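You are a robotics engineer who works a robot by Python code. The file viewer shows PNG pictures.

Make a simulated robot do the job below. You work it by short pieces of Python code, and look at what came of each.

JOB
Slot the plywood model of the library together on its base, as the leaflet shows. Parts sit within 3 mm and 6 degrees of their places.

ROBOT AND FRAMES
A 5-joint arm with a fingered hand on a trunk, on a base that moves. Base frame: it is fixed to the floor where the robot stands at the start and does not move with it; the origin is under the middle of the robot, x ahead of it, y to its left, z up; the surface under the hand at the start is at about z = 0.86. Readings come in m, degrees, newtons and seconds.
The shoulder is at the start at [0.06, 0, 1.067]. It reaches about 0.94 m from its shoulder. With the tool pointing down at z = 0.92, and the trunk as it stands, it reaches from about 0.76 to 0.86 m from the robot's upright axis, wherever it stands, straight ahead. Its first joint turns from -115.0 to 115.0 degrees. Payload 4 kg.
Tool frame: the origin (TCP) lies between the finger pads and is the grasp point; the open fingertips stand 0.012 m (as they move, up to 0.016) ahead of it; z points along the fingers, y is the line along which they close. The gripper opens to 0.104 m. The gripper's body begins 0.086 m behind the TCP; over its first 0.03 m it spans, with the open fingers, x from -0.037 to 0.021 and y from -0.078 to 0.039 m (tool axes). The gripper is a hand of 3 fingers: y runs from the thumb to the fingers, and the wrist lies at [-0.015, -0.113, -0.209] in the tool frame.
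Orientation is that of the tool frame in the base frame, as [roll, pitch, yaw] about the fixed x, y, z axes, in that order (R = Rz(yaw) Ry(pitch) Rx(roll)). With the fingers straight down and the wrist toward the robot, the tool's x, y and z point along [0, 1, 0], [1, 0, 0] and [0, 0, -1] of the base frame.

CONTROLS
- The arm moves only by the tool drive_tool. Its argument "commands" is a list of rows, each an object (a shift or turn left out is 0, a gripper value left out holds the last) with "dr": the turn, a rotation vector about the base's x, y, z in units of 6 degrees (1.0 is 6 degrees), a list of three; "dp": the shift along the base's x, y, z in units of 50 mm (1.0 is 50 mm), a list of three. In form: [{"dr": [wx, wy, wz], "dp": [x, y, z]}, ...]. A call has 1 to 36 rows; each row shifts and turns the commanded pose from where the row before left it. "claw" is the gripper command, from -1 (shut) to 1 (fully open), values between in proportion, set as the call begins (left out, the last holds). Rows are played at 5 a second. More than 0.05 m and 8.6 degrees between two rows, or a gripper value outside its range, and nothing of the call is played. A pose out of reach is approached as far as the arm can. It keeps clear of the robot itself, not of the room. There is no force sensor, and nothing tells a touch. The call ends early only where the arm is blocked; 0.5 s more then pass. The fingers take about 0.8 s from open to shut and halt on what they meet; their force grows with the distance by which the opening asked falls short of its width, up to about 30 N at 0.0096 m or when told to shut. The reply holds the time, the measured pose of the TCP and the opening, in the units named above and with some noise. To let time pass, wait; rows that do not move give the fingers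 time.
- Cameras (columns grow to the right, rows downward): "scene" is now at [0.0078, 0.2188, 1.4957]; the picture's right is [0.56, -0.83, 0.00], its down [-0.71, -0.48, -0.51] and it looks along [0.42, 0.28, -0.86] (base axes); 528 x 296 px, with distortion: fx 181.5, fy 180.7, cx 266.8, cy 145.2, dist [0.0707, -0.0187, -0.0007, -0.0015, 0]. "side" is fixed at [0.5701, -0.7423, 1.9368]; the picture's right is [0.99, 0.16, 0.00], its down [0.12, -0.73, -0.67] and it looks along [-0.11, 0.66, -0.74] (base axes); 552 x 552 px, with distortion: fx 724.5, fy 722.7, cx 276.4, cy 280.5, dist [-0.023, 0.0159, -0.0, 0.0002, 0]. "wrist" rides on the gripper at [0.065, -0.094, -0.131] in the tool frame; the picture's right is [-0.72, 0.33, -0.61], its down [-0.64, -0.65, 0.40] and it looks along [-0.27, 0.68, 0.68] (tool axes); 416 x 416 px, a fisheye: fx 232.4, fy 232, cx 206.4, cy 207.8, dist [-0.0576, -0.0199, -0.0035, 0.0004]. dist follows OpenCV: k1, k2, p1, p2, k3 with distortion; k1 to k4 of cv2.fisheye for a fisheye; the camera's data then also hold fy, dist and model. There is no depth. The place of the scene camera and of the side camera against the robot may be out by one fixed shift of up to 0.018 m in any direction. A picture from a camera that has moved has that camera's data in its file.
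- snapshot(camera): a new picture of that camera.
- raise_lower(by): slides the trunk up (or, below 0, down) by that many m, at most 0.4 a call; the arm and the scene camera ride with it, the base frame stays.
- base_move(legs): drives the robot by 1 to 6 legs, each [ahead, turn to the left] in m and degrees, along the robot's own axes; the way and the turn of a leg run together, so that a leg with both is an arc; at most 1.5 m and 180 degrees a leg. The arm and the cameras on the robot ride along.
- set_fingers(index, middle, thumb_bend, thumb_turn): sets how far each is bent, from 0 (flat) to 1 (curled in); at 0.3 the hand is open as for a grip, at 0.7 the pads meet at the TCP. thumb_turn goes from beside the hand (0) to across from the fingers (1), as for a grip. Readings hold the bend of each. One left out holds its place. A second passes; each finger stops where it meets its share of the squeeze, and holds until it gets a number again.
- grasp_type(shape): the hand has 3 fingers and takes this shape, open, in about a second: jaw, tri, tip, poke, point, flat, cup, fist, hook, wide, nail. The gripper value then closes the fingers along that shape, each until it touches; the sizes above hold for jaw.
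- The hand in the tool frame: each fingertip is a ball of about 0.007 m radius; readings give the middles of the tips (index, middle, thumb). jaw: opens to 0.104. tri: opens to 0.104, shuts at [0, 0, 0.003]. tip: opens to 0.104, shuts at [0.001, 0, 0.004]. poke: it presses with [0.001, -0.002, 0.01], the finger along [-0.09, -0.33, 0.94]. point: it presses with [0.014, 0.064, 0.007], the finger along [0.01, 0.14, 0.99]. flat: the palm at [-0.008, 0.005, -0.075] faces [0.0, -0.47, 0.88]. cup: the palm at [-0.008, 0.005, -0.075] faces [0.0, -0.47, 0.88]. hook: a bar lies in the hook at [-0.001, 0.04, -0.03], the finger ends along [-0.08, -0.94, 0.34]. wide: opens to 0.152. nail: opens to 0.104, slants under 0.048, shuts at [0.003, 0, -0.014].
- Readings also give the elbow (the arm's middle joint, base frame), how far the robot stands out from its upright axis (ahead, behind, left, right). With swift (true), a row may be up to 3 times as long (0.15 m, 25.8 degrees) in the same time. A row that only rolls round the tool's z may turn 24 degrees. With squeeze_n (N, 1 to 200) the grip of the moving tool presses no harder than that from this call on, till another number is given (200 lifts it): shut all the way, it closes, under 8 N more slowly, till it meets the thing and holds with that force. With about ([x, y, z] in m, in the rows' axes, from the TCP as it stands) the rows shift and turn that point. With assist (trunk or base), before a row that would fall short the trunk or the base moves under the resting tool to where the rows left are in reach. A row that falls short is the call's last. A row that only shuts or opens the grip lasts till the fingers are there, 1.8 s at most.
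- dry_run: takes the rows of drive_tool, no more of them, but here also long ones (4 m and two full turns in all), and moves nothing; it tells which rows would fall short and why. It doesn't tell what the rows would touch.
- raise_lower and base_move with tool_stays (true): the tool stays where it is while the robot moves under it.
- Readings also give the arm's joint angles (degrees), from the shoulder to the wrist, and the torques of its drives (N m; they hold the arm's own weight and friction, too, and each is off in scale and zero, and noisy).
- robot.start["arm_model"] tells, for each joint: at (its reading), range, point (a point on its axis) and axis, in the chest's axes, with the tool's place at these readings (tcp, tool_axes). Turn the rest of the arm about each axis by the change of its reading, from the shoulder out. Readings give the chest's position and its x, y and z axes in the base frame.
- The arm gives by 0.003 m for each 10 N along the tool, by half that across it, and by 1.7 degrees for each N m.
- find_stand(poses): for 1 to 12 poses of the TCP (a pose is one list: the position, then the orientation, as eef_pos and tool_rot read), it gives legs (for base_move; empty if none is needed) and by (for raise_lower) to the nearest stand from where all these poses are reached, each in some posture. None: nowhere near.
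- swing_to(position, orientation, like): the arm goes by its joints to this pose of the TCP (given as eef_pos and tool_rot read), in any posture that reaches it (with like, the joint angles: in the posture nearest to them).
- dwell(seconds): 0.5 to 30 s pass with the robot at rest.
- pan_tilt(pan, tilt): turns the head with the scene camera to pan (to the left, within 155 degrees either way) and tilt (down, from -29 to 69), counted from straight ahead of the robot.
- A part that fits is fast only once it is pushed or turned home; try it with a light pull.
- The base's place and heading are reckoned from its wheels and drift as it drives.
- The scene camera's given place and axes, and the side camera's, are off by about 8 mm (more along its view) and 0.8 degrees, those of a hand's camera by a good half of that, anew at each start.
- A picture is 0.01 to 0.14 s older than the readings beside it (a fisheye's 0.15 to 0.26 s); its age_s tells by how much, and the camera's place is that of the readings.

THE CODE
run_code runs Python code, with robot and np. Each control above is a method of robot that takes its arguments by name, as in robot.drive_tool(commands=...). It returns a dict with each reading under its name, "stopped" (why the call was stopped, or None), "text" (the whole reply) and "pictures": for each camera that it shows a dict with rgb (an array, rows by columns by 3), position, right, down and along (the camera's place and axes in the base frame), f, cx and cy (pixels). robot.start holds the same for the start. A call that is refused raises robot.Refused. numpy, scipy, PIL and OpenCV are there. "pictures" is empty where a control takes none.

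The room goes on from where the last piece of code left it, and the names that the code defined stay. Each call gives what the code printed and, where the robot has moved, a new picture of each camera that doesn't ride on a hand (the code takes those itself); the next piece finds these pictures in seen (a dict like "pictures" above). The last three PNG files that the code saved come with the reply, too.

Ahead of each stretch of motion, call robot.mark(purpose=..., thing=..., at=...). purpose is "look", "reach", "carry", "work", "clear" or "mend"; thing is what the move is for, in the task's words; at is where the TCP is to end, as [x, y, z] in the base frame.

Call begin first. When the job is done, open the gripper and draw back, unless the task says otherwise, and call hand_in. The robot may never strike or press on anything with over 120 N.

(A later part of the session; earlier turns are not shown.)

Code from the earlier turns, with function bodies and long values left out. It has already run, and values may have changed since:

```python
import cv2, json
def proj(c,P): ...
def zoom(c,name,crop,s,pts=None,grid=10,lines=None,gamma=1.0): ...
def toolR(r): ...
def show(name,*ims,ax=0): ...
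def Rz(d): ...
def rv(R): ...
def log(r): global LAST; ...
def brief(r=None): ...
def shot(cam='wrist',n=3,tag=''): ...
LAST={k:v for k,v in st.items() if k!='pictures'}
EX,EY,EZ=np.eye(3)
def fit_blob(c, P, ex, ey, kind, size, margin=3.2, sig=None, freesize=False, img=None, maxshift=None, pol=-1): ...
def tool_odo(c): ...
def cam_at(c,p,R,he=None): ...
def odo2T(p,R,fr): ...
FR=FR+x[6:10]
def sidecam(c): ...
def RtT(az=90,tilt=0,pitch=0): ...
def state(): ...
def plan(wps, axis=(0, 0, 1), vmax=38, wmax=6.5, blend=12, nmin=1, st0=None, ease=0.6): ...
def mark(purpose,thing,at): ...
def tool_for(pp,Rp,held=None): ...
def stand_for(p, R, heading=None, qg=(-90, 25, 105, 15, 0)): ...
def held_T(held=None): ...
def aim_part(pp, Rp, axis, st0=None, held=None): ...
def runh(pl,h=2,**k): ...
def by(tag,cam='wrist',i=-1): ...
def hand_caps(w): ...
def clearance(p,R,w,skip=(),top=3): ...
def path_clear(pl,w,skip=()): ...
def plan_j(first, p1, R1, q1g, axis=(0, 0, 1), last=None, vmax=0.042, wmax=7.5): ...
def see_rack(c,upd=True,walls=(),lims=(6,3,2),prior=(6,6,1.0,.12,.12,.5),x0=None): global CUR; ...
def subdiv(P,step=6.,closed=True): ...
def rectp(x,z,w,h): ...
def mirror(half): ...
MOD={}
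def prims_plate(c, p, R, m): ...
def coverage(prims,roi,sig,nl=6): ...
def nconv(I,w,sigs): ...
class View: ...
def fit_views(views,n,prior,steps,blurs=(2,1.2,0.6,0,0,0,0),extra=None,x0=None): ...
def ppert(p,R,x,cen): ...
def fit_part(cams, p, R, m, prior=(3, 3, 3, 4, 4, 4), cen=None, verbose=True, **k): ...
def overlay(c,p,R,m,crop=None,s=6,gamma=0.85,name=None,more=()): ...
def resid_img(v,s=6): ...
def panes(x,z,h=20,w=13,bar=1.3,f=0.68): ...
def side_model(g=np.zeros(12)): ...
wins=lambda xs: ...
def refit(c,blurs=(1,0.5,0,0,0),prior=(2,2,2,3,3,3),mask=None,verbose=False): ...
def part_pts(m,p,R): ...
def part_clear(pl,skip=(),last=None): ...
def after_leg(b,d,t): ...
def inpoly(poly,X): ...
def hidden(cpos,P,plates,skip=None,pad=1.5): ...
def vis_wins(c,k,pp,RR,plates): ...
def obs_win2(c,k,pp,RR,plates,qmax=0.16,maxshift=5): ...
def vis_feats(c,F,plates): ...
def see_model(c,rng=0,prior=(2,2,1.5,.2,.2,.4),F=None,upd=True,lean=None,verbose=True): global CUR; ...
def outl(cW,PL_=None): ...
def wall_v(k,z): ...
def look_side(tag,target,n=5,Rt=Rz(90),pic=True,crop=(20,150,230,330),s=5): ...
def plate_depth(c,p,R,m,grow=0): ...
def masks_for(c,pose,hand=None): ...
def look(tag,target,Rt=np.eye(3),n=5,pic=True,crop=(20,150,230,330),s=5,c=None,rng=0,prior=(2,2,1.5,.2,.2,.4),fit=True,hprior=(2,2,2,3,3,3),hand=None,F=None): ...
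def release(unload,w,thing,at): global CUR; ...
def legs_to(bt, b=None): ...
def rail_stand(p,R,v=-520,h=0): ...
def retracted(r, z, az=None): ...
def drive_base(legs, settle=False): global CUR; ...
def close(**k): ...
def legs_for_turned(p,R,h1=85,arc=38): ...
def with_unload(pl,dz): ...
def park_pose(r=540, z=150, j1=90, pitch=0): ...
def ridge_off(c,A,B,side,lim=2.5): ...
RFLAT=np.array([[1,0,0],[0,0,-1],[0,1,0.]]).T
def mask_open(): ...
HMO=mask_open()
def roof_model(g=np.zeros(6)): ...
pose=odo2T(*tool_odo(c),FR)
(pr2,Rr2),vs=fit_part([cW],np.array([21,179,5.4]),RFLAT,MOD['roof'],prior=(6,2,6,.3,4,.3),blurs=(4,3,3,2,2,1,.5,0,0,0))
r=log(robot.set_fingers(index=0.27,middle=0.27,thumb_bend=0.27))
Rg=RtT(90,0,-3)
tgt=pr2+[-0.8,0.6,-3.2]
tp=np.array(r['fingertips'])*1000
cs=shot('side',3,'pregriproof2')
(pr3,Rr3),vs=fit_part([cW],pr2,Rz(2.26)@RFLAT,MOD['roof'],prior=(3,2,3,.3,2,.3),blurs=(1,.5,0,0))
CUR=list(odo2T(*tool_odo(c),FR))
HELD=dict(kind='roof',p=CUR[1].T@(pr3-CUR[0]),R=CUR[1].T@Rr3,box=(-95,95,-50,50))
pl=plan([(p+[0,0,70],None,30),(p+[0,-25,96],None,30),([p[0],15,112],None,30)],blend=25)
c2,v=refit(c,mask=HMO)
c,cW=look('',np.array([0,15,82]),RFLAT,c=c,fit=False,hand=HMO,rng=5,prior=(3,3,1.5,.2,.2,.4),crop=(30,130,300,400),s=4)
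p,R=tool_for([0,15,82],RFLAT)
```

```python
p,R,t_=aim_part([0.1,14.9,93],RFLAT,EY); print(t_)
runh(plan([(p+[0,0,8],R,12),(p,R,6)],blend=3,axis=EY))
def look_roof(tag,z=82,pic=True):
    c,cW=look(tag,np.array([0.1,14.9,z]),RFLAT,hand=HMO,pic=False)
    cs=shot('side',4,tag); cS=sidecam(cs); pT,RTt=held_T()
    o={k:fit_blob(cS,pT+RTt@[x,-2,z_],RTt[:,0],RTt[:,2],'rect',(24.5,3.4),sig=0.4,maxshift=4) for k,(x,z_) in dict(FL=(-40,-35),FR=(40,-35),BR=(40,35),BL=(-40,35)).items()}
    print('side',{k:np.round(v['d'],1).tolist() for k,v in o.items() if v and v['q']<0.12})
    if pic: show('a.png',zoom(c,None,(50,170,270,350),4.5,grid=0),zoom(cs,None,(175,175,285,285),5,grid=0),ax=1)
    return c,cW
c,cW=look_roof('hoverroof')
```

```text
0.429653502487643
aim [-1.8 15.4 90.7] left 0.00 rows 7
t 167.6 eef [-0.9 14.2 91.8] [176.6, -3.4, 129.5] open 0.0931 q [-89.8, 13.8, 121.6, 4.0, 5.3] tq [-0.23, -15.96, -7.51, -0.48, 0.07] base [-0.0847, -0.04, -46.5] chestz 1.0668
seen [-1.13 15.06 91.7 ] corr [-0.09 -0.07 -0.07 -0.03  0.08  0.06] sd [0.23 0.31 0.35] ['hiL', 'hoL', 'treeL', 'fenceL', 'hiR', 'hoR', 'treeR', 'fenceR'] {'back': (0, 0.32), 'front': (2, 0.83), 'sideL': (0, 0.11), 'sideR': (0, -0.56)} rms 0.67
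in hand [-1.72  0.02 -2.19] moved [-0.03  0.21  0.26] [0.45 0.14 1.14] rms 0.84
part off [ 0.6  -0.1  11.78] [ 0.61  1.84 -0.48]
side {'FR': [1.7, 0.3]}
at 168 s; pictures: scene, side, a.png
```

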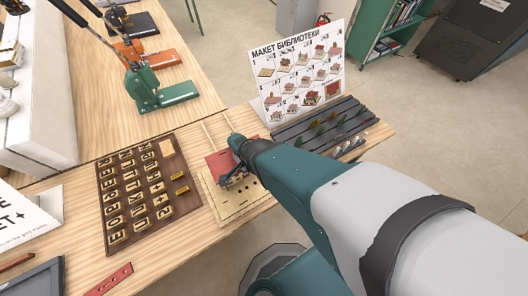

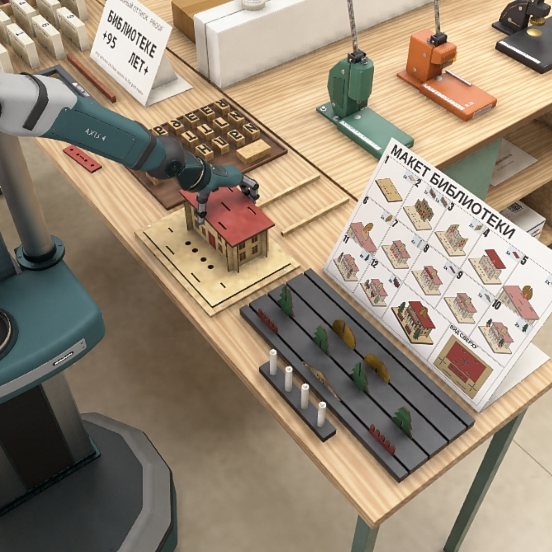

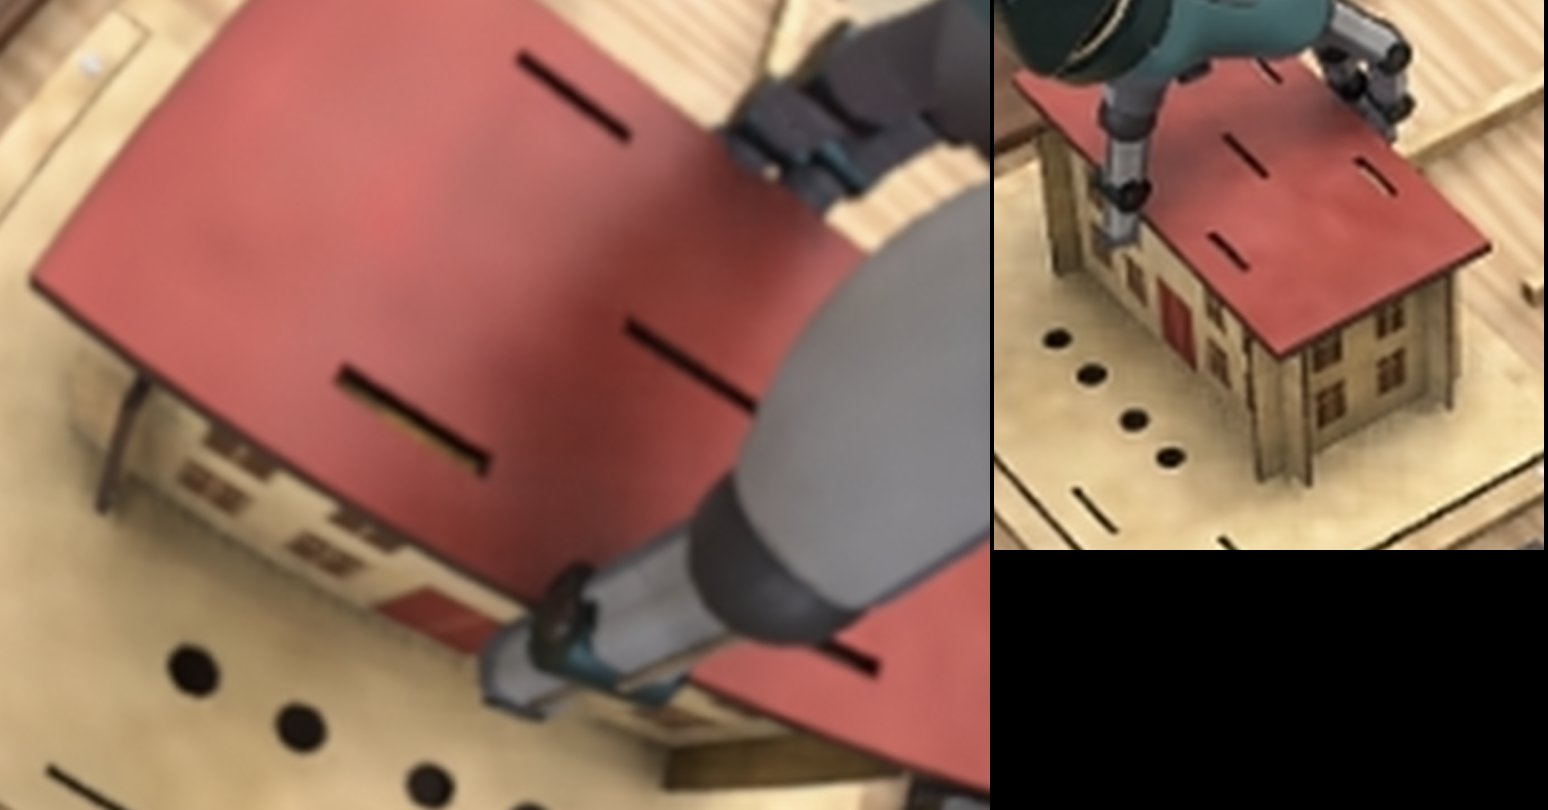

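```python
def prims_holes(c,p,R,m):
    out=prims_plate(c,p,R,m); sy=np.sign((np.asarray(c['position'])-p)@R[:,1]); h=m['t']/2
    for Q in m['marks']:
        Q=np.array(Q); a=proj(c,p+np.c_[Q[:,0],np.full(len(Q),sy*h),Q[:,1]]@R.T); b=proj(c,p+np.c_[Q[:,0],np.full(len(Q),-sy*h),Q[:,1]]@R.T)
        if min(a.min(),b.min())<-900: continue
        ar,X=cv2.intersectConvexConvex(a.astype(np.float32),b.astype(np.float32))
        if ar>0.3 and X is not None: out.append((5,X.reshape(-1,2).astype(float)))
    return out
def hand_mask_side(cS,p,R,w,grow=2.0):
    m=np.zeros(cS['rgb'].shape[:2],np.uint8)
    for a,b,r in hand_caps(w):
        A=p+R@np.array(a,float);B=p+R@np.array(b,float); rr=(r+grow)*cS['f']/np.linalg.norm(A-cS['position'])
        ua,ub=proj(cS,A),proj(cS,B); cv2.line(m,tuple(np.round(ua).astype(int).tolist()),tuple(np.round(ub).astype(int).tolist()),1,int(2*rr+1))
    return m>0
cs=by('hoverroof','side'); cS=sidecam(cs); cS['mask']=hand_mask_side(cS,*CUR,100,4); cW['mask']=HMO; cW['up']=EZ
pT,RTt=held_T()
def rm(g):
    m=roof_model(g); m['primf']=prims_holes; return m
for cams in([cW],[cS],[cW,cS]):
    vs=[View(cc,lambda c,x:prims_holes(c,*ppert(pT,RTt,x,np.zeros(3)),roof_model(x[6:])),cc['mask']) for cc in cams]
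    x,sd,dx=fit_views(vs,12,[3,3,3,2,2,2]+[.5,.5,1,.5,.3,.5],[.2,.2,.3,.4,.4,.4]+[.25]*6,blurs=(1,.5,0,0,0,0)); pp,RR=ppert(pT,RTt,x,np.zeros(3))
    print(np.round(pp,2),np.round(rv(RR@RFLAT.T),2),np.round(np.array([190,100,4,24.4,3.4,30.4])+x[6:],2),[round(float(v.rms),2) for v in vs])
show('a.png',resid_img(vs[0],3),resid_img(vs[1],6),ax=1)
```

```text
[ 0.82 15.2  92.88] [ 0.88  1.67 -0.58] [191.07 100.14   4.64  24.9    3.54  30.31] [0.72]
[ 2.82 14.86 93.39] [ 0.9   1.99 -0.41] [190.39  99.97   5.52  24.46   3.76  30.01] [1.0]
[ 1.07 15.4  92.56] [ 1.01  1.76 -0.54] [191.72 100.2    4.65  24.83   3.6   30.36] [0.72, 1.4]
at 168 s; pictures: a.png
```

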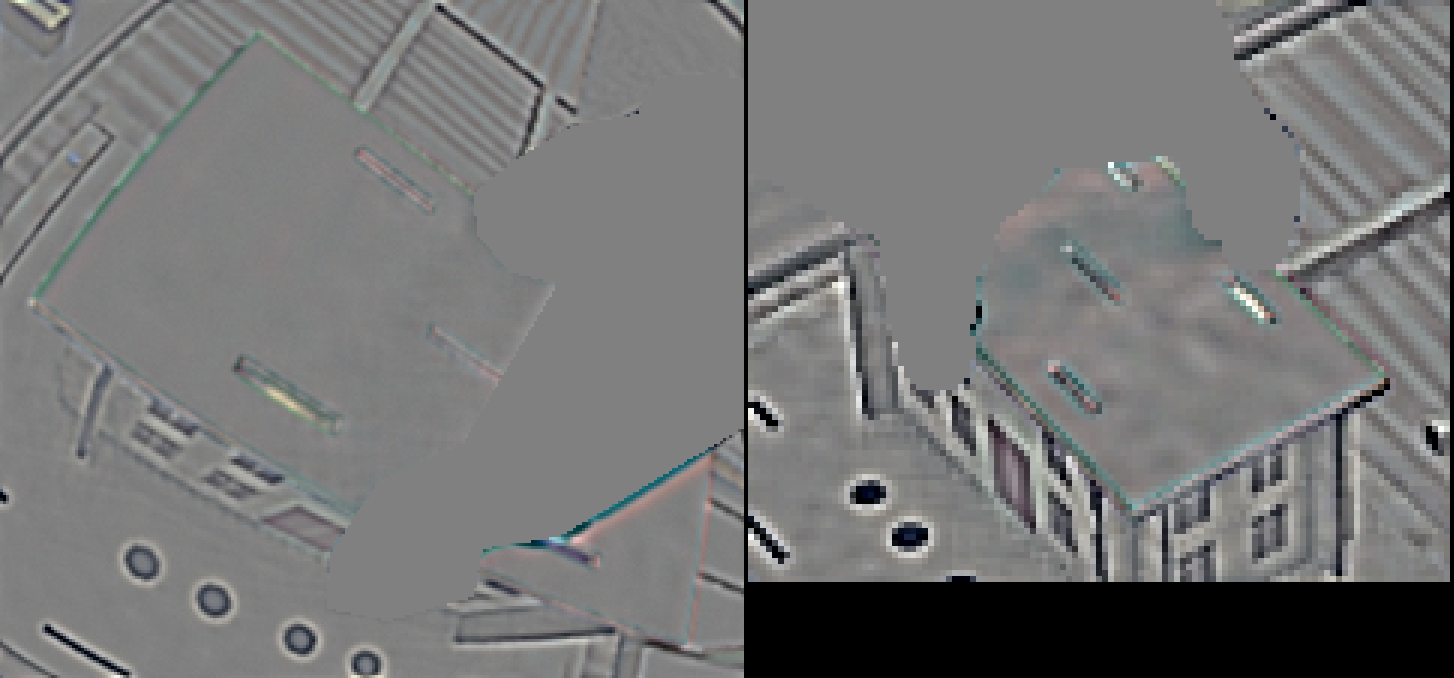

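```python
HMO2=cv2.dilate(HMO.astype(np.uint8),np.ones((7,7),np.uint8))>0
MOD['roof']=rm(np.array([0.6,0.1,0.8,0.3,0.15,-0.2]))
def roof_joint(c,cs,cW):
    cS=sidecam(cs); cS['mask']=hand_mask_side(cS,*CUR,100,4); cW=dict(cW); cW['mask']=HMO2; cW['up']=EZ; pT,RTt=held_T()
    vs=[View(cc,lambda c,x:prims_holes(c,*ppert(pT,RTt,x,np.zeros(3)),MOD['roof']),cc['mask'],w) for cc,w in((cW,1),(cS,6))]
    x,sd,dx=fit_views(vs,6,[3,3,3,3,3,3],[.2,.2,.3,.4,.4,.4],blurs=(1,.5,0,0,0)); pp,RR=ppert(pT,RTt,x,np.zeros(3))
    HELD.update(p=CUR[1].T@(pp-CUR[0]),R=CUR[1].T@RR)
    print('roof',np.round(pp,2),np.round(rv(RR@RFLAT.T),2),[round(float(v.rms),2) for v in vs],'in hand',np.round(HELD['p'],2))
    print(' slots (under side) FL FR BL BR',[np.round(pp+RR@[a,2.4,b]-[a,15+b,88],1).tolist() for b in(-35,35) for a in(-40,40)])
roof_joint(c,cs,cW)
p,R,t_=aim_part([0.1,14.75,91.6],RFLAT,EY); print(t_,rv(R@CUR[1].T),p-CUR[0])
runh(plan([(p,R,1.5)],axis=EY,nmin=2))
def look_roof(tag,pic=True):
    c,cW=look(tag,np.array([0.1,14.8,82]),RFLAT,hand=HMO2,pic=False,fit=False); cs=shot('side',5,tag); roof_joint(c,cs,cW)
    if pic: show('a.png',zoom(c,None,(50,170,270,350),4.5,grid=0),zoom(cs,None,(175,175,285,285),5,grid=0),ax=1)
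    return c,cW
c,cW=look_roof('hoverroof2')
```

```text
roof [ 0.85 15.32 92.58] [ 0.62  2.52 -0.17] [0.8, 1.38] in hand [-1.9   0.48 -0.97]
 slots (under side) FL FR BL BR [[0.7, 0.5, 3.6], [0.6, 0.2, 0.1], [0.9, 0.4, 4.3], [0.8, 0.2, 0.8]]
2.4412376555352004 [-0.6139065  -0.07413381  0.18250907] [-0.74859892 -0.5814481  -0.98111001]
aim [-1.9 14.5 90.7] left 0.00 rows 4
t 168.7 eef [-3.8 14.7 90.1] [177.3, -3.1, 130.1] open 0.0928 q [-90.0, 14.1, 121.2, 4.8, 4.8] tq [-0.11, -16.89, -7.53, -0.75, 0.08] base [-0.0847, -0.04, -46.5] chestz 1.0668
seen [-2.14 14.75 89.79] corr [ 0.72  0.1   0.13 -0.02  0.08 -0.05] sd [0.22 0.3  0.34] ['hiL', 'hoL', 'treeL', 'fenceL', 'hiR', 'hoR', 'treeR', 'fenceR'] {'back': (0, 0.32), 'front': (2, 0.4), 'sideL': (0, 0.11), 'sideR': (0, -0.56)} rms 0.64
part off [-0.26  0.23  8.68] [-0.09  2.25  0.28]
roof [-0.13 15.24 90.37] [-0.02 -0.04  0.34] [0.82, 1.04] in hand [-1.93  0.67 -0.66]
 slots (under side) FL FR BL BR [[0.1, 0.0, -0.0], [0.1, 0.5, 0.0], [-0.3, -0.0, -0.1], [-0.3, 0.5, -0.0]]
at 169 s; pictures: scene, side, a.png
```

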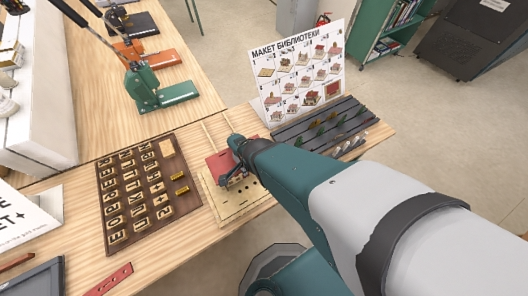

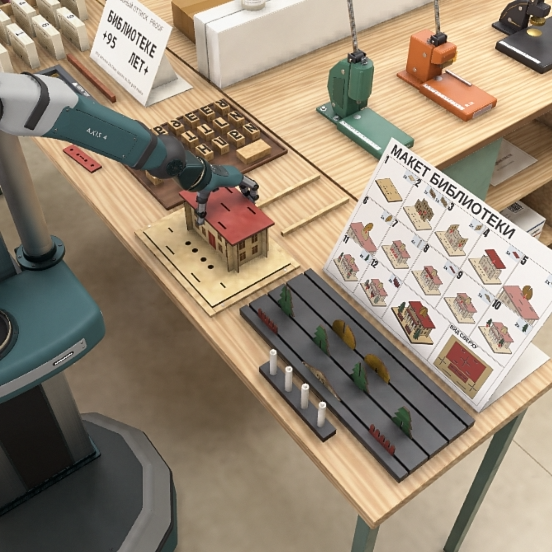

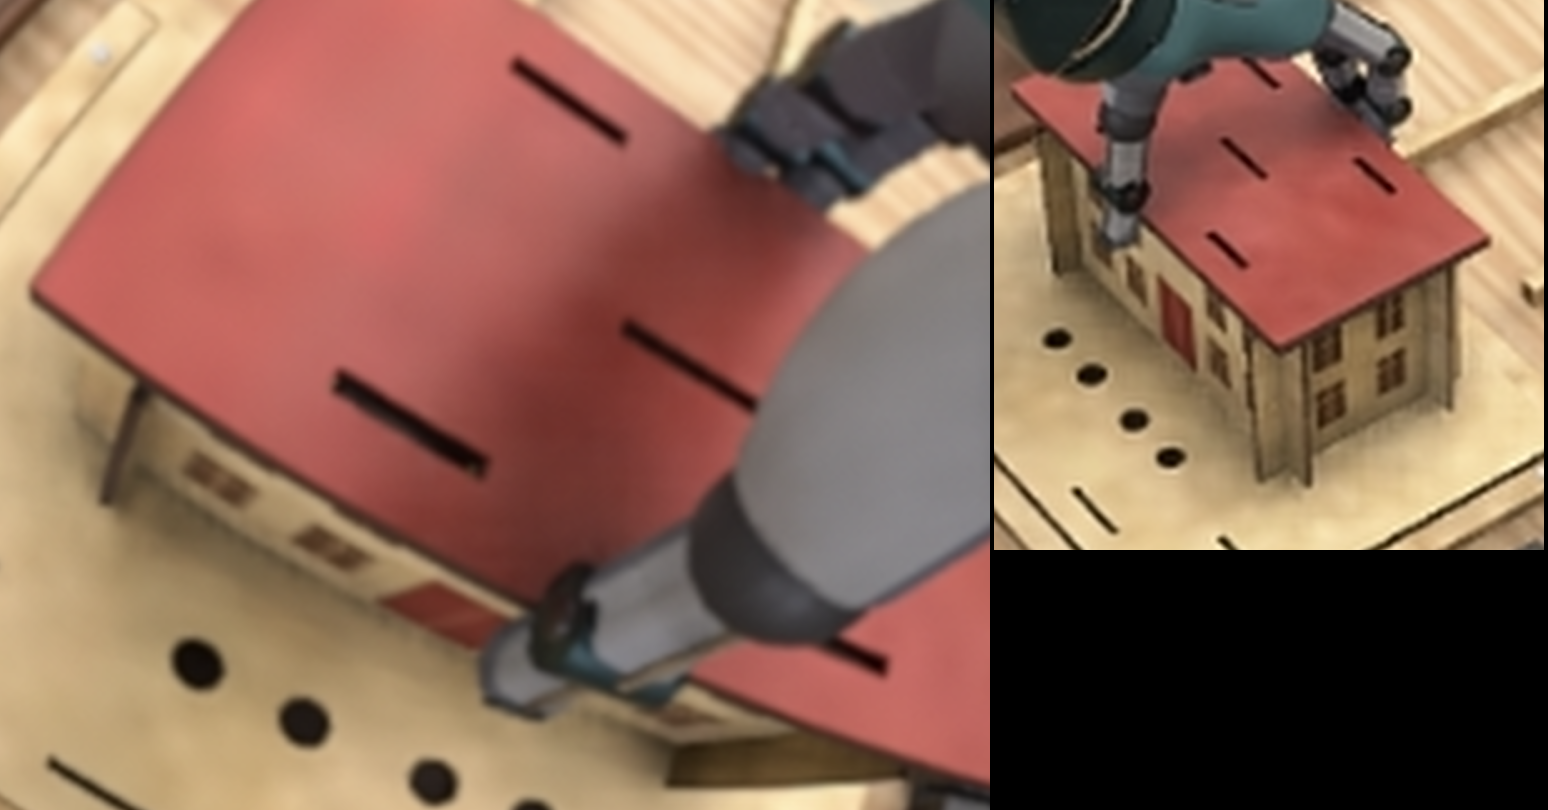

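```python
mark('work','roof',CUR[0]+[0,-0.5,-8])
p=CUR[0]
runh(plan([(p+[0.1,-0.7,0],None,0.7),(p+[0.1,-0.7,-1.2],None,0.7)],blend=0,ease=0),1)
c,cW=look_roof('inroof1')
```

```text
aim [-2.  14.1 88.6] left -0.01 rows 4
t 169.7 eef [-0.9 14.3 89. ] [177.3, -3.1, 130.1] open 0.0928 q [-89.9, 14.3, 121.2, 4.6, 4.8] tq [-0.21, -16.21, -7.77, -0.78, 0.11] base [-0.0847, -0.04, -46.5] chestz 1.0668
seen [-1.33 14.58 89.18] corr [ 0.02  0.51  0.53 -0.01  0.14 -0.04] sd [0.24 0.3  0.35] ['hiL', 'hoL', 'treeL', 'fenceL', 'hoR', 'treeR', 'fenceR'] {'back': (0, 0.32), 'front': (2, 0.27), 'sideL': (0, 0.11), 'sideR': (0, -0.56)} rms 0.62
part off [0.58 0.26 7.76] [-0.08 -0.01  0.3 ]
roof [ 0.34 14.8  89.94] [-0.15 -0.46 -0.09] [0.82, 1.22] in hand [-1.61  0.4  -0.83]
 slots (under side) FL FR BL BR [[0.3, -0.1, -0.7], [0.3, -0.3, -0.0], [0.4, -0.1, -0.9], [0.4, -0.3, -0.2]]
at 170 s; pictures: scene, side, a.png
```

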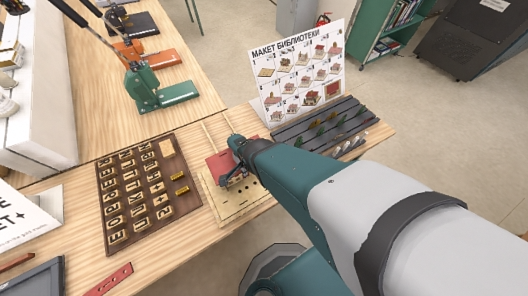

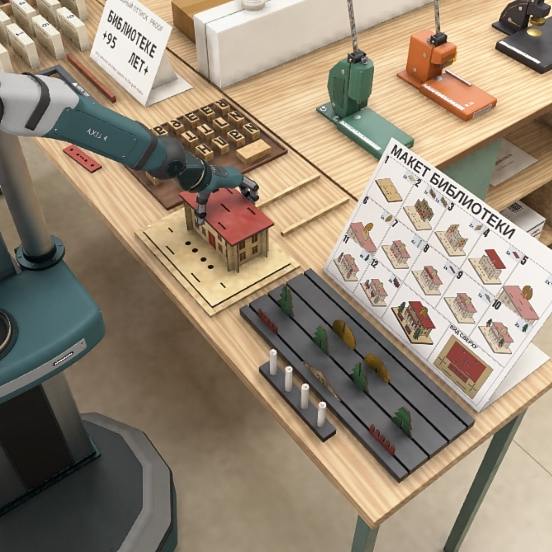

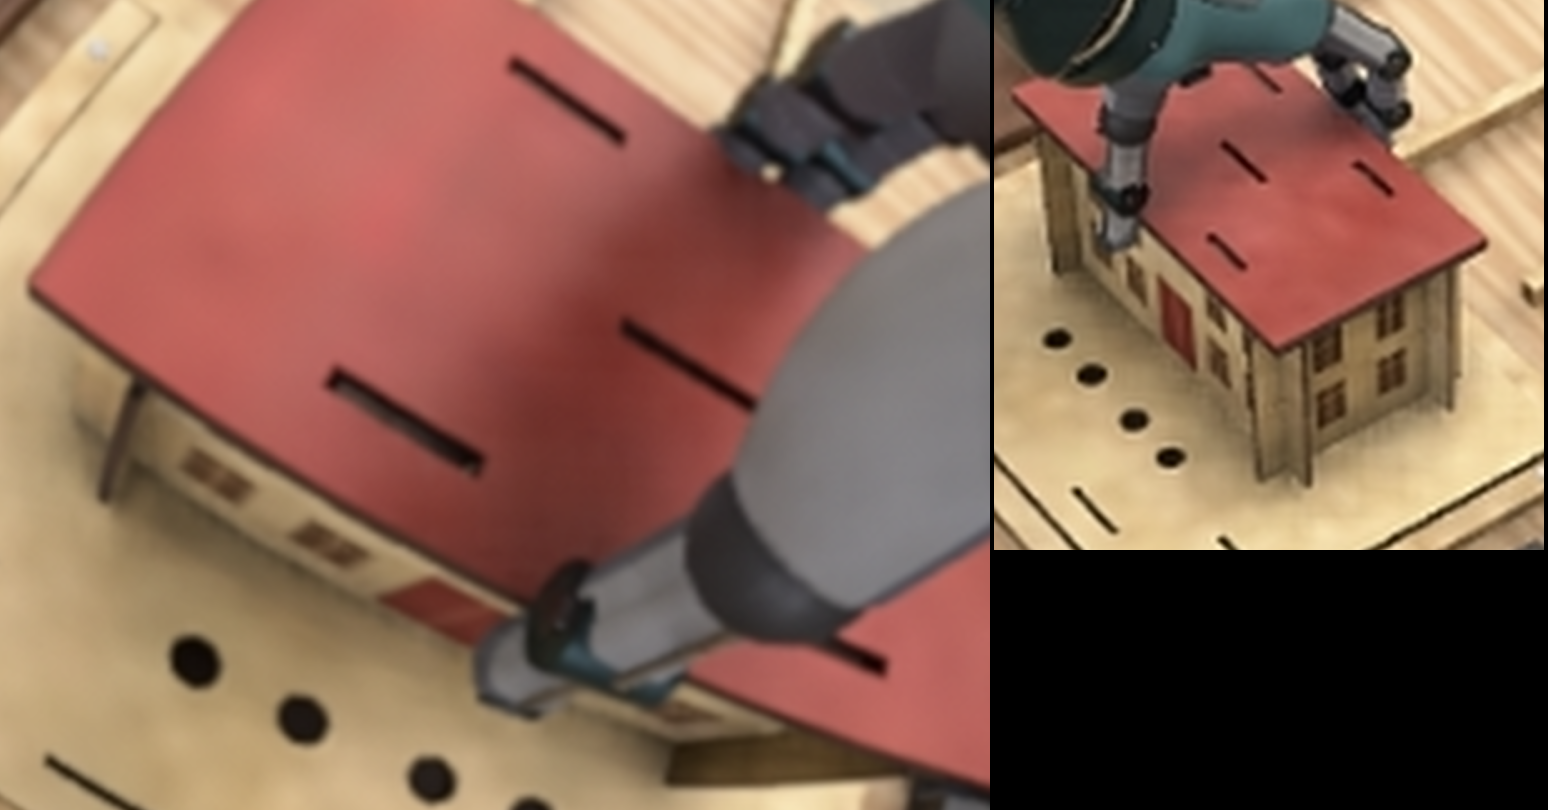

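```python
p=CUR[0]
runh(plan([(p+[0,0,-2.5],None,1)],blend=0,ease=0),1)
c,cW=look_roof('inroof2')
```

```text
aim [-1.3 14.6 86.7] left -0.00 rows 4
t 170.5 eef [-0.4 14.6 87.3] [177.3, -3.1, 130.1] open 0.0931 q [-89.9, 14.5, 121.5, 4.2, 4.8] tq [0.1, -16.39, -7.39, -0.76, 0.08] base [-0.0847, -0.04, -46.5] chestz 1.0668
seen [-1.86 14.72 87.32] corr [-0.77  0.22  0.64 -0.05  0.08  0.02] sd [0.21 0.31 0.36] ['hiL', 'hoL', 'treeL', 'fenceL', 'hoR', 'treeR', 'fenceR'] {'back': (0, 0.32), 'front': (2, 0.65), 'sideL': (0, 0.11), 'sideR': (0, -0.56)} rms 0.52
part off [-0.29  0.15  6.08] [-0.14 -0.48 -0.07]
roof [ 0.31 15.04 87.92] [-0.07 -0.55  0.56] [0.91, 1.12] in hand [-2.11  0.52 -0.7 ]
 slots (under side) FL FR BL BR [[0.7, -0.4, -2.8], [0.7, 0.4, -2.0], [-0.0, -0.4, -2.9], [-0.0, 0.4, -2.1]]
at 171 s; pictures: scene, side, a.png
```

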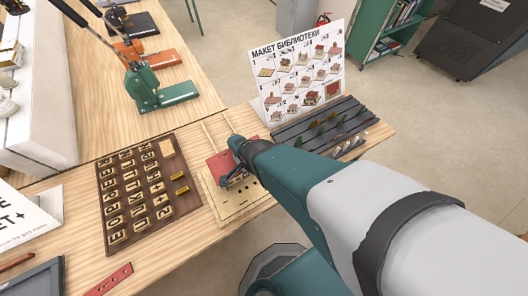

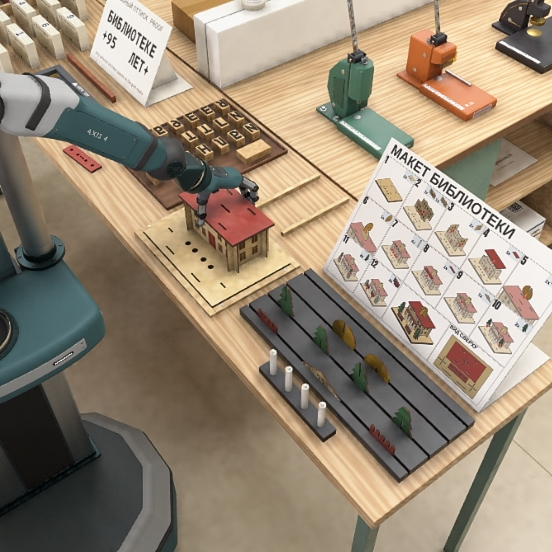

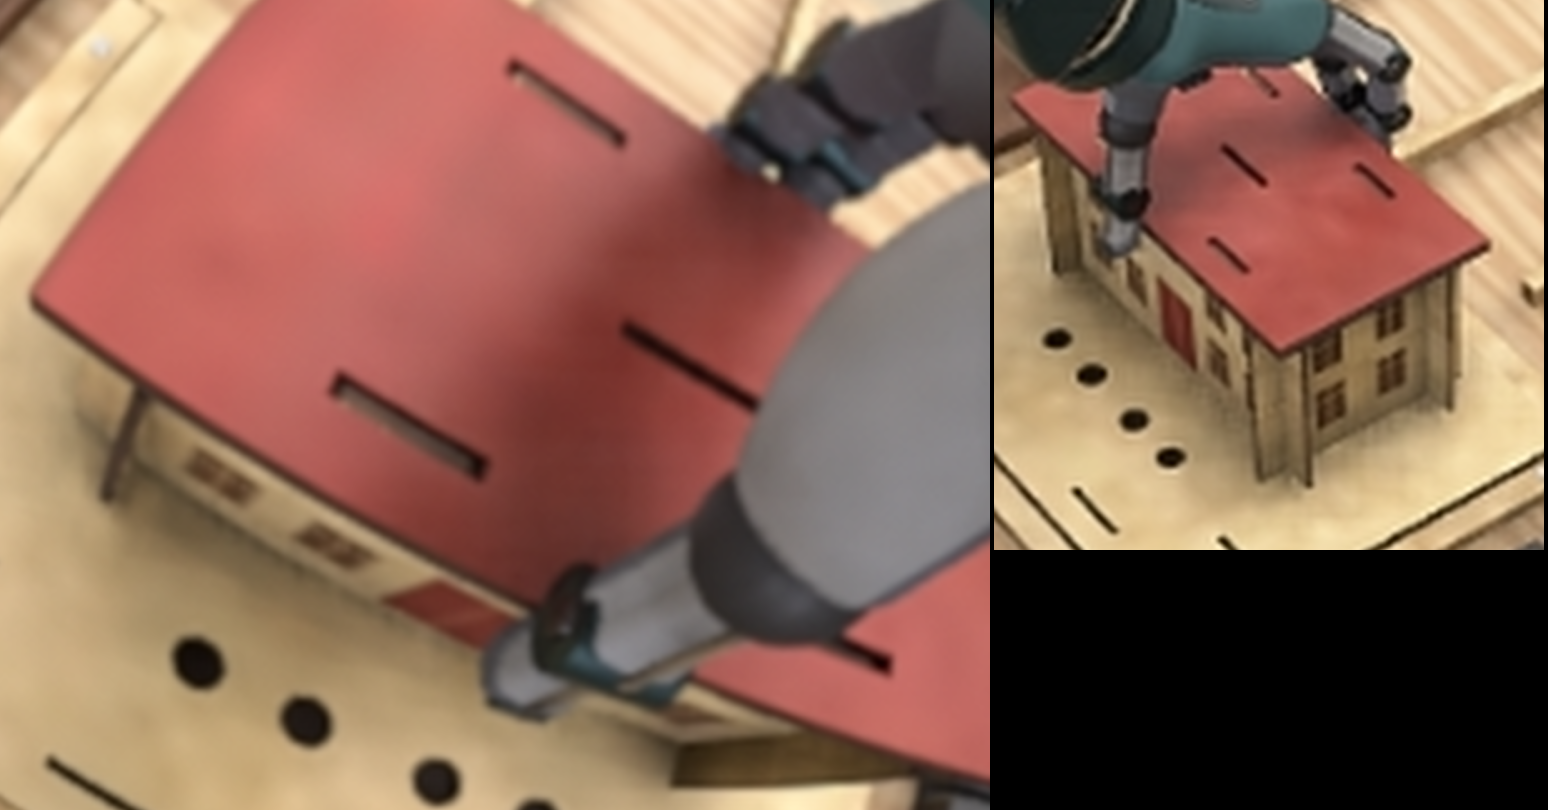

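```python
p=CUR[0]
runh(plan([(p+[0,0,-7],None,1.6)],blend=0,ease=0),1)
c,cW=look_roof('inroof3')
```

```text
aim [-1.9 14.7 80.3] left -0.00 rows 6
t 171.8 eef [-2.6 14.5 83.7] [177.2, -3.1, 130.1] open 0.093 q [-90.0, 15.1, 121.4, 3.6, 4.9] tq [-1.13, -12.75, -4.68, -0.11, 0.07] base [-0.0847, -0.04, -46.5] chestz 1.0669
seen [-2.29 14.85 82.7 ] corr [ 0.75 -0.19 -0.87  0.04  0.1   0.  ] sd [0.21 0.28 0.36] ['hiL', 'hoL', 'treeL', 'fenceL', 'hoR', 'treeR', 'fenceR'] {'back': (0, 0.32), 'front': (2, 0.64), 'sideL': (0, 0.11), 'sideR': (0, -0.56)} rms 0.72
part off [-0.21  0.37  1.31] [ 0.09 -0.6   0.56]
roof [-0.2  15.01 84.24] [-0.41  1.14  0.65] [1.09, 1.11] in hand [-1.98  0.4  -1.63]
 slots (under side) FL FR BL BR [[0.2, -0.5, -5.1], [0.1, 0.4, -6.7], [-0.6, -0.5, -5.6], [-0.7, 0.4, -7.2]]
at 172 s; pictures: scene, side, a.png
```

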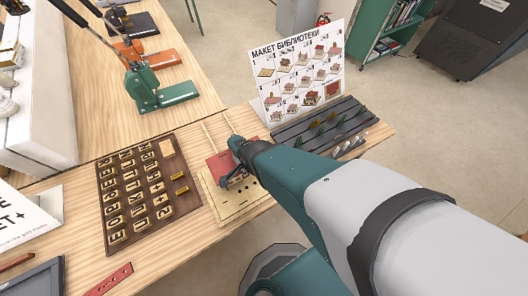

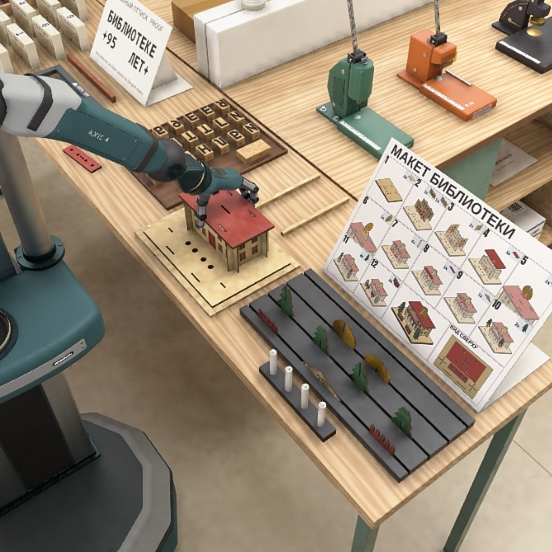

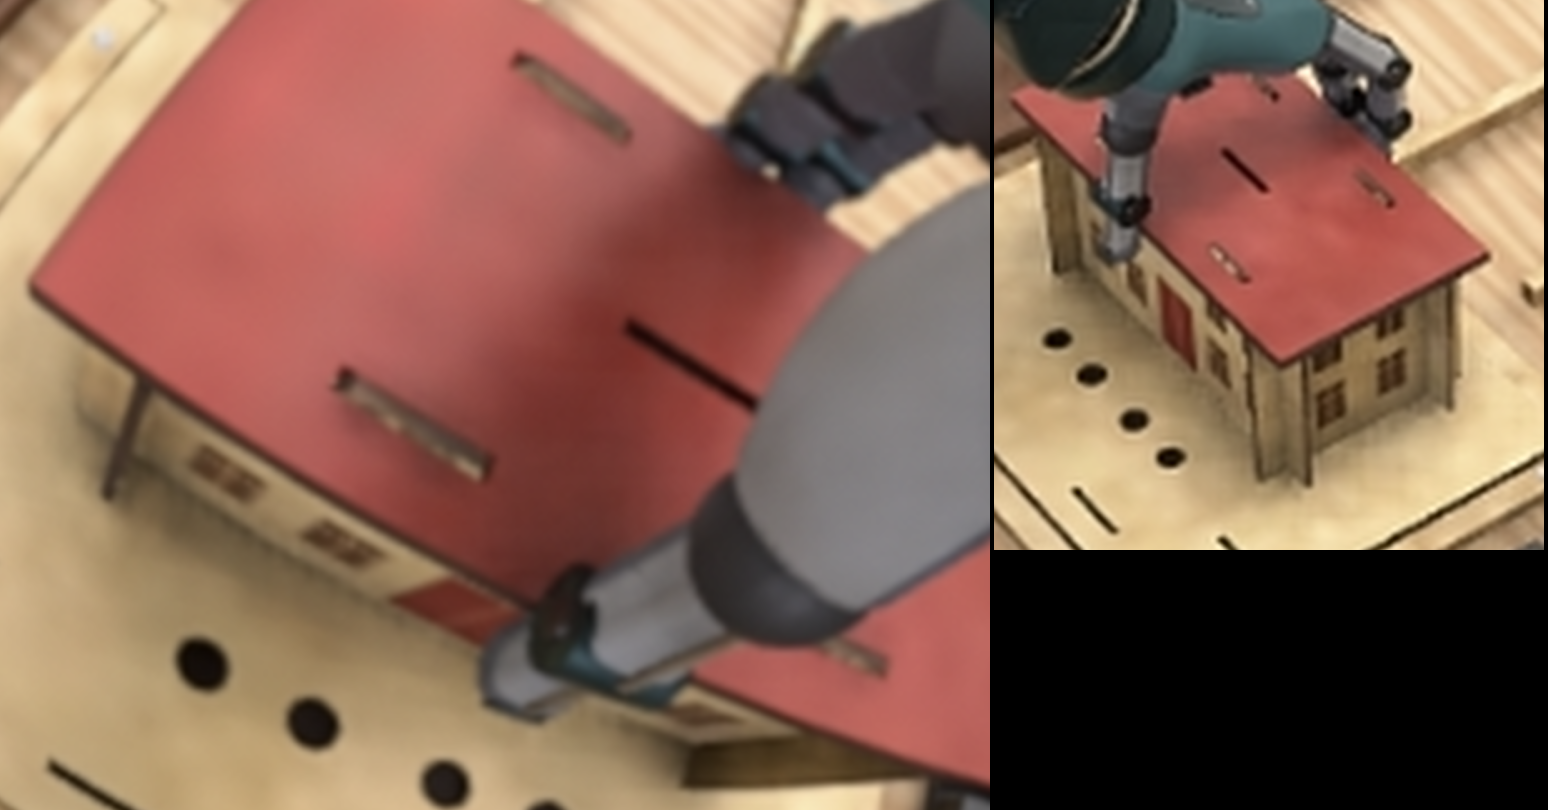

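```python
MOD['roofon']=dict(poly=rectp(0,0,190.6,100.1),marks=[rectp(0,0,30.2,3.55)],marks2=[rectp(x,z,24.7,3.55) for x in(-40,40) for z in(-35,35)],t=4.8)
MOD['roof0']=MOD['roof']; MOD['roof']=dict(MOD['roofon']); MOD['roof']['primf']=prims_plate
p=CUR[0]
runh(plan([(p+[0.3,0,-3],None,1.5)],blend=0,ease=0),1)
c,cW=look_roof('inroof4')
```

```text
aim [-2.  14.8 79.7] left -0.03 rows 4
t 172.8 eef [-2.1 14.7 82.4] [177.1, -3.2, 130.0] open 0.0927 q [-90.0, 15.2, 121.5, 3.4, 4.8] tq [-0.49, -9.09, -3.11, 0.11, -0.01] base [-0.0847, -0.04, -46.5] chestz 1.0658
seen [-2.29 14.99 82.31] corr [-0.62 -0.21  0.04 -0.02  0.03  0.04] sd [0.21 0.28 0.35] ['hiL', 'hoL', 'treeL', 'fenceL', 'hoR', 'treeR', 'fenceR'] {'back': (0, 0.32), 'front': (2, 0.28), 'sideL': (0, 0.11), 'sideR': (0, -0.56)} rms 0.86
part off [-0.31  0.35  1.85] [-0.31  1.21  0.67]
roof [-0.49 15.26 83.99] [-0.28  1.21  0.62] [0.96, 0.99] in hand [-1.68  0.5  -1.76]
 slots (under side) FL FR BL BR [[-0.1, -0.2, -5.4], [-0.2, 0.7, -7.1], [-0.9, -0.2, -5.7], [-0.9, 0.7, -7.4]]
at 173 s; pictures: scene, side, a.png
```

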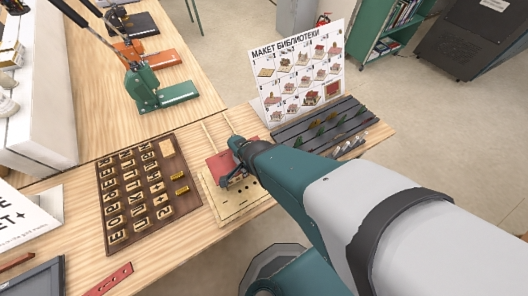

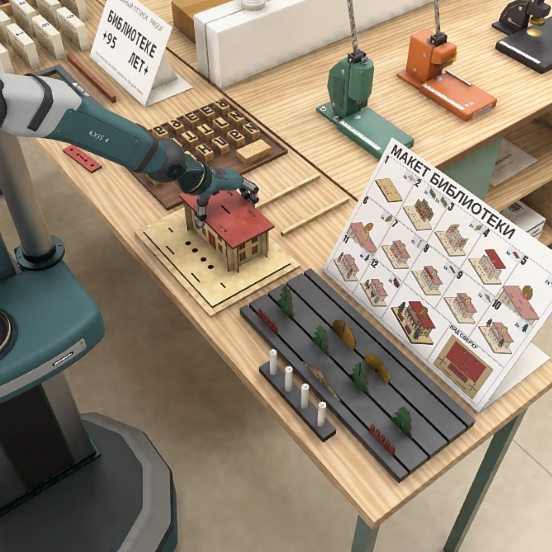

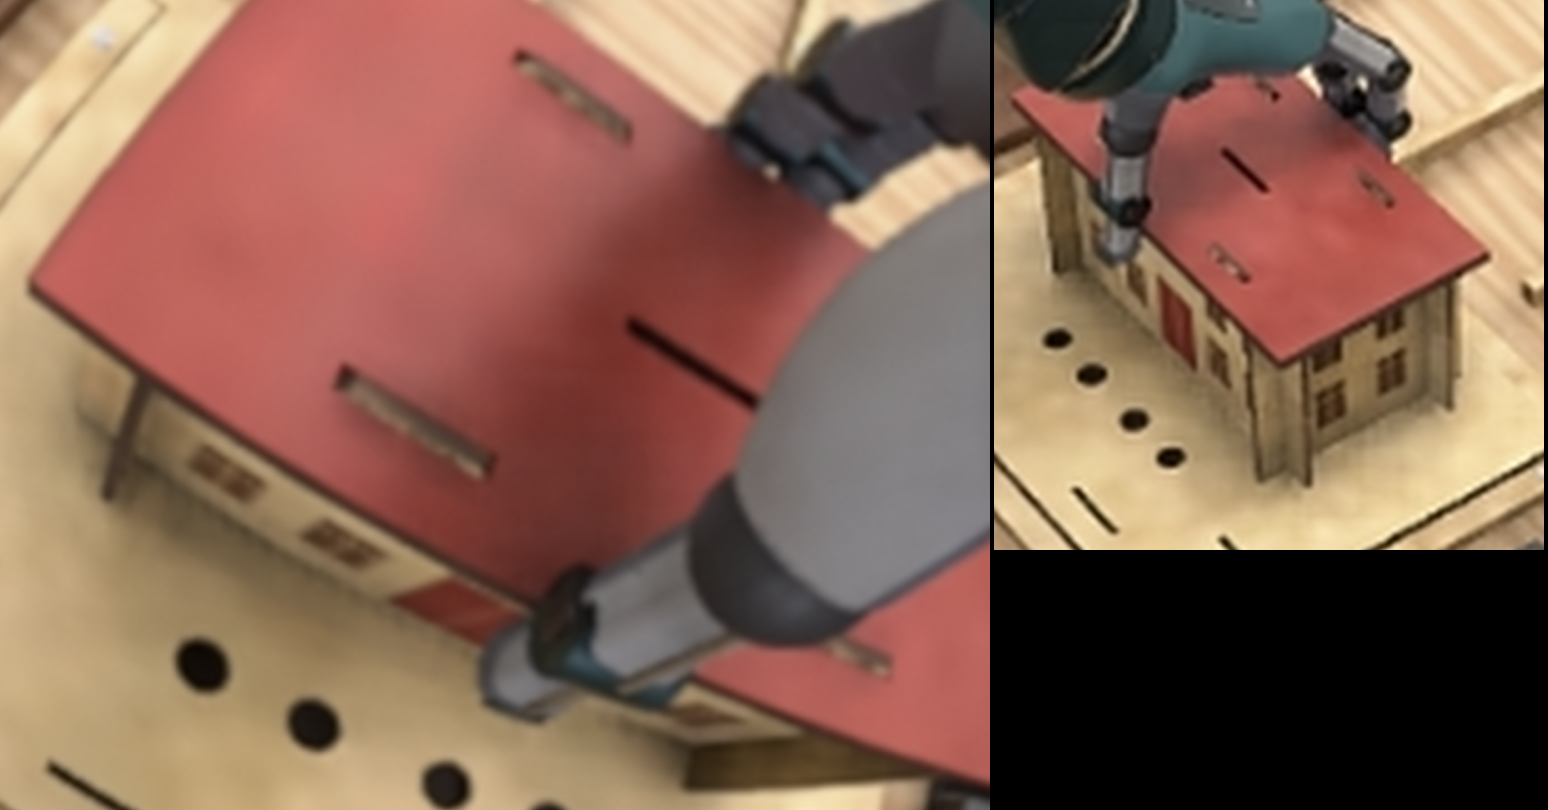

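```python
import inspect
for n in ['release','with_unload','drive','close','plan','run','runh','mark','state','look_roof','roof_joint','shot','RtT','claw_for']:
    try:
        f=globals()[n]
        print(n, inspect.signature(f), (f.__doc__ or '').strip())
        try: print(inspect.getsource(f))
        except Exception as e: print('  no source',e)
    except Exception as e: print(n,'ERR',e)
print(CUR)
print(state())
```

```text
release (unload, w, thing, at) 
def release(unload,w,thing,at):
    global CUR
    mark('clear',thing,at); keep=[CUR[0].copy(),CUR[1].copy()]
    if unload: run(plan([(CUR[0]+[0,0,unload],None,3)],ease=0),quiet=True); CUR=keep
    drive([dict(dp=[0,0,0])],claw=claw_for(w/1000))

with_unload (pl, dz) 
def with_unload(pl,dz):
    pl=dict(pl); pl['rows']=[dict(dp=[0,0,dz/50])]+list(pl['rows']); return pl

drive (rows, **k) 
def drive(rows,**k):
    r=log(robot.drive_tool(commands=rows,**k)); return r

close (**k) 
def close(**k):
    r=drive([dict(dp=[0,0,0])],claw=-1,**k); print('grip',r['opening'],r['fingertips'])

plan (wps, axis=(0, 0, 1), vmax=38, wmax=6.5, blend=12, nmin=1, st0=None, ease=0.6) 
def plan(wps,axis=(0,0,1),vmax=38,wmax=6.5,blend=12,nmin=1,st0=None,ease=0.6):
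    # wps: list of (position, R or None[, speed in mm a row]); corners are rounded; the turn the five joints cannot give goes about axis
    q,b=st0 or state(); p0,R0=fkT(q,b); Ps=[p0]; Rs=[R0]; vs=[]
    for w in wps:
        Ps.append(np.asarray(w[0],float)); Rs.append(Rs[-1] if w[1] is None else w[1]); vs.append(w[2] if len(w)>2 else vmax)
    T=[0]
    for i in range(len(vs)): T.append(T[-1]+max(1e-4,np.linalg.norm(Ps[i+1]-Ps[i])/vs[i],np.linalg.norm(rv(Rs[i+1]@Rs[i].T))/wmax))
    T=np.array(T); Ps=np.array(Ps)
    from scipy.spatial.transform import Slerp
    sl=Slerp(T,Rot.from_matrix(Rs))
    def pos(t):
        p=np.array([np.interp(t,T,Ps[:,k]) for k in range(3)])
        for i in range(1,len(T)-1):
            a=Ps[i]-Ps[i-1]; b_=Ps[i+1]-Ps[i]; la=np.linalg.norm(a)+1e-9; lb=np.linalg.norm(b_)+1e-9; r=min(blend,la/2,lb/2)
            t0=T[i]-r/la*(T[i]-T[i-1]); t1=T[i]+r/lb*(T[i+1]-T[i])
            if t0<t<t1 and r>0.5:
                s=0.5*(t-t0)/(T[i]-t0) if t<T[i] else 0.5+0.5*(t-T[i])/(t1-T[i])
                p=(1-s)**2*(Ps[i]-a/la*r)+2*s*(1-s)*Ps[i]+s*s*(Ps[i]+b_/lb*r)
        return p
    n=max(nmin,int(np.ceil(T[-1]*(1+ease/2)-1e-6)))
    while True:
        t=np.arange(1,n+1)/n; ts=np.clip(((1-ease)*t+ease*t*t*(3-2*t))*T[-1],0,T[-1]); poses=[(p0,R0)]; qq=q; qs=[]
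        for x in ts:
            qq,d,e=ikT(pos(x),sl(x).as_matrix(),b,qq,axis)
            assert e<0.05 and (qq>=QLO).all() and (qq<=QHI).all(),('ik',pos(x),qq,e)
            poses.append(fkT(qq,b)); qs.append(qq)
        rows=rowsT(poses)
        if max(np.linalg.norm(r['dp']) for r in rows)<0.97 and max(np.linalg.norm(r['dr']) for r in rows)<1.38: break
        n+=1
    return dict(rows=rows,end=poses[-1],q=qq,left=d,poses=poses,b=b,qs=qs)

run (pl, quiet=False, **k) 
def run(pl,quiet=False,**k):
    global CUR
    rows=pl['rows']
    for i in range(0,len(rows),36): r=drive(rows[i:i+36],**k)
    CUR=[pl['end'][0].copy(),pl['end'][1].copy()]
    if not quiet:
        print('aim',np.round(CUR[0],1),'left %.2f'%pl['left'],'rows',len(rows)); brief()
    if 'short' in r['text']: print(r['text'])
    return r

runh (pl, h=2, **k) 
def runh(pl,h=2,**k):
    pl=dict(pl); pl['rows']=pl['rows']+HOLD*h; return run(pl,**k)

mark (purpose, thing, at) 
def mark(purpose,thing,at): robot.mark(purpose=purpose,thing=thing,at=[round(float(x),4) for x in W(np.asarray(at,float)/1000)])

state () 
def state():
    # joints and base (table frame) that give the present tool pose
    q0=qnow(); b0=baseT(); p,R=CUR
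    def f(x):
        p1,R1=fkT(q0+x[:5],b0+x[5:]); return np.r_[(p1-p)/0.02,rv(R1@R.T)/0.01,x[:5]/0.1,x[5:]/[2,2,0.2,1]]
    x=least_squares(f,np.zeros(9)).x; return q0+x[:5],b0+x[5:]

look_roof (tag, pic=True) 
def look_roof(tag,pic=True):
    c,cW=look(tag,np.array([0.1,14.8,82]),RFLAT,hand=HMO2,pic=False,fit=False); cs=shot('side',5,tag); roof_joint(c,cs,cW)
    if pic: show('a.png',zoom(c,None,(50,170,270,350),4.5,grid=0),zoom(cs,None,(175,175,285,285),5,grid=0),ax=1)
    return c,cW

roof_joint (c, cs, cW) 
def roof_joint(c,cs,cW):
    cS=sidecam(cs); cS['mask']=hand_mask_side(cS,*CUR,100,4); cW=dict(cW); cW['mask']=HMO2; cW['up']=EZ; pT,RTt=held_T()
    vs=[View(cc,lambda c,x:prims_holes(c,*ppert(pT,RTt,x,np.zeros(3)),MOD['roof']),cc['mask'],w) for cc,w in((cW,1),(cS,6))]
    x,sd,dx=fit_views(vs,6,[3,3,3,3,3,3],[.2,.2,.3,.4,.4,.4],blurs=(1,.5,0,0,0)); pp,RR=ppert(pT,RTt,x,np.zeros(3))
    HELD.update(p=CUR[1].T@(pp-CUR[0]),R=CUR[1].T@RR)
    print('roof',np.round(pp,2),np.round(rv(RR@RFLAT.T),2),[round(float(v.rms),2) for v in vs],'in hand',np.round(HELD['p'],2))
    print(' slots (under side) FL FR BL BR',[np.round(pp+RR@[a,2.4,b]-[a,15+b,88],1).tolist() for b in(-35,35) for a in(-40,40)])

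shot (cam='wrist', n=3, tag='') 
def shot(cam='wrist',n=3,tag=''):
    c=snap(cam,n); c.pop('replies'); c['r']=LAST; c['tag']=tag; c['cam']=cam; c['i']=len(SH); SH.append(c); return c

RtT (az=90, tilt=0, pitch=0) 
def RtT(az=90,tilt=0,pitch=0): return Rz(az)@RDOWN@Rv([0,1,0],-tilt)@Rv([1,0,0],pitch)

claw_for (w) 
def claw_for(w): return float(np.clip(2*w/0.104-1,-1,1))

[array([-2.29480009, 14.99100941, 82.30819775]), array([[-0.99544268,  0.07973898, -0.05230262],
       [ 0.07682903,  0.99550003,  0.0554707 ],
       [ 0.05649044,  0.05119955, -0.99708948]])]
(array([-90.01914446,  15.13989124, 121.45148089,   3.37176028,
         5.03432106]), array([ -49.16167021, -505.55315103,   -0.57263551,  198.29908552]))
at 173 s; pictures: none, as the robot has not moved
```

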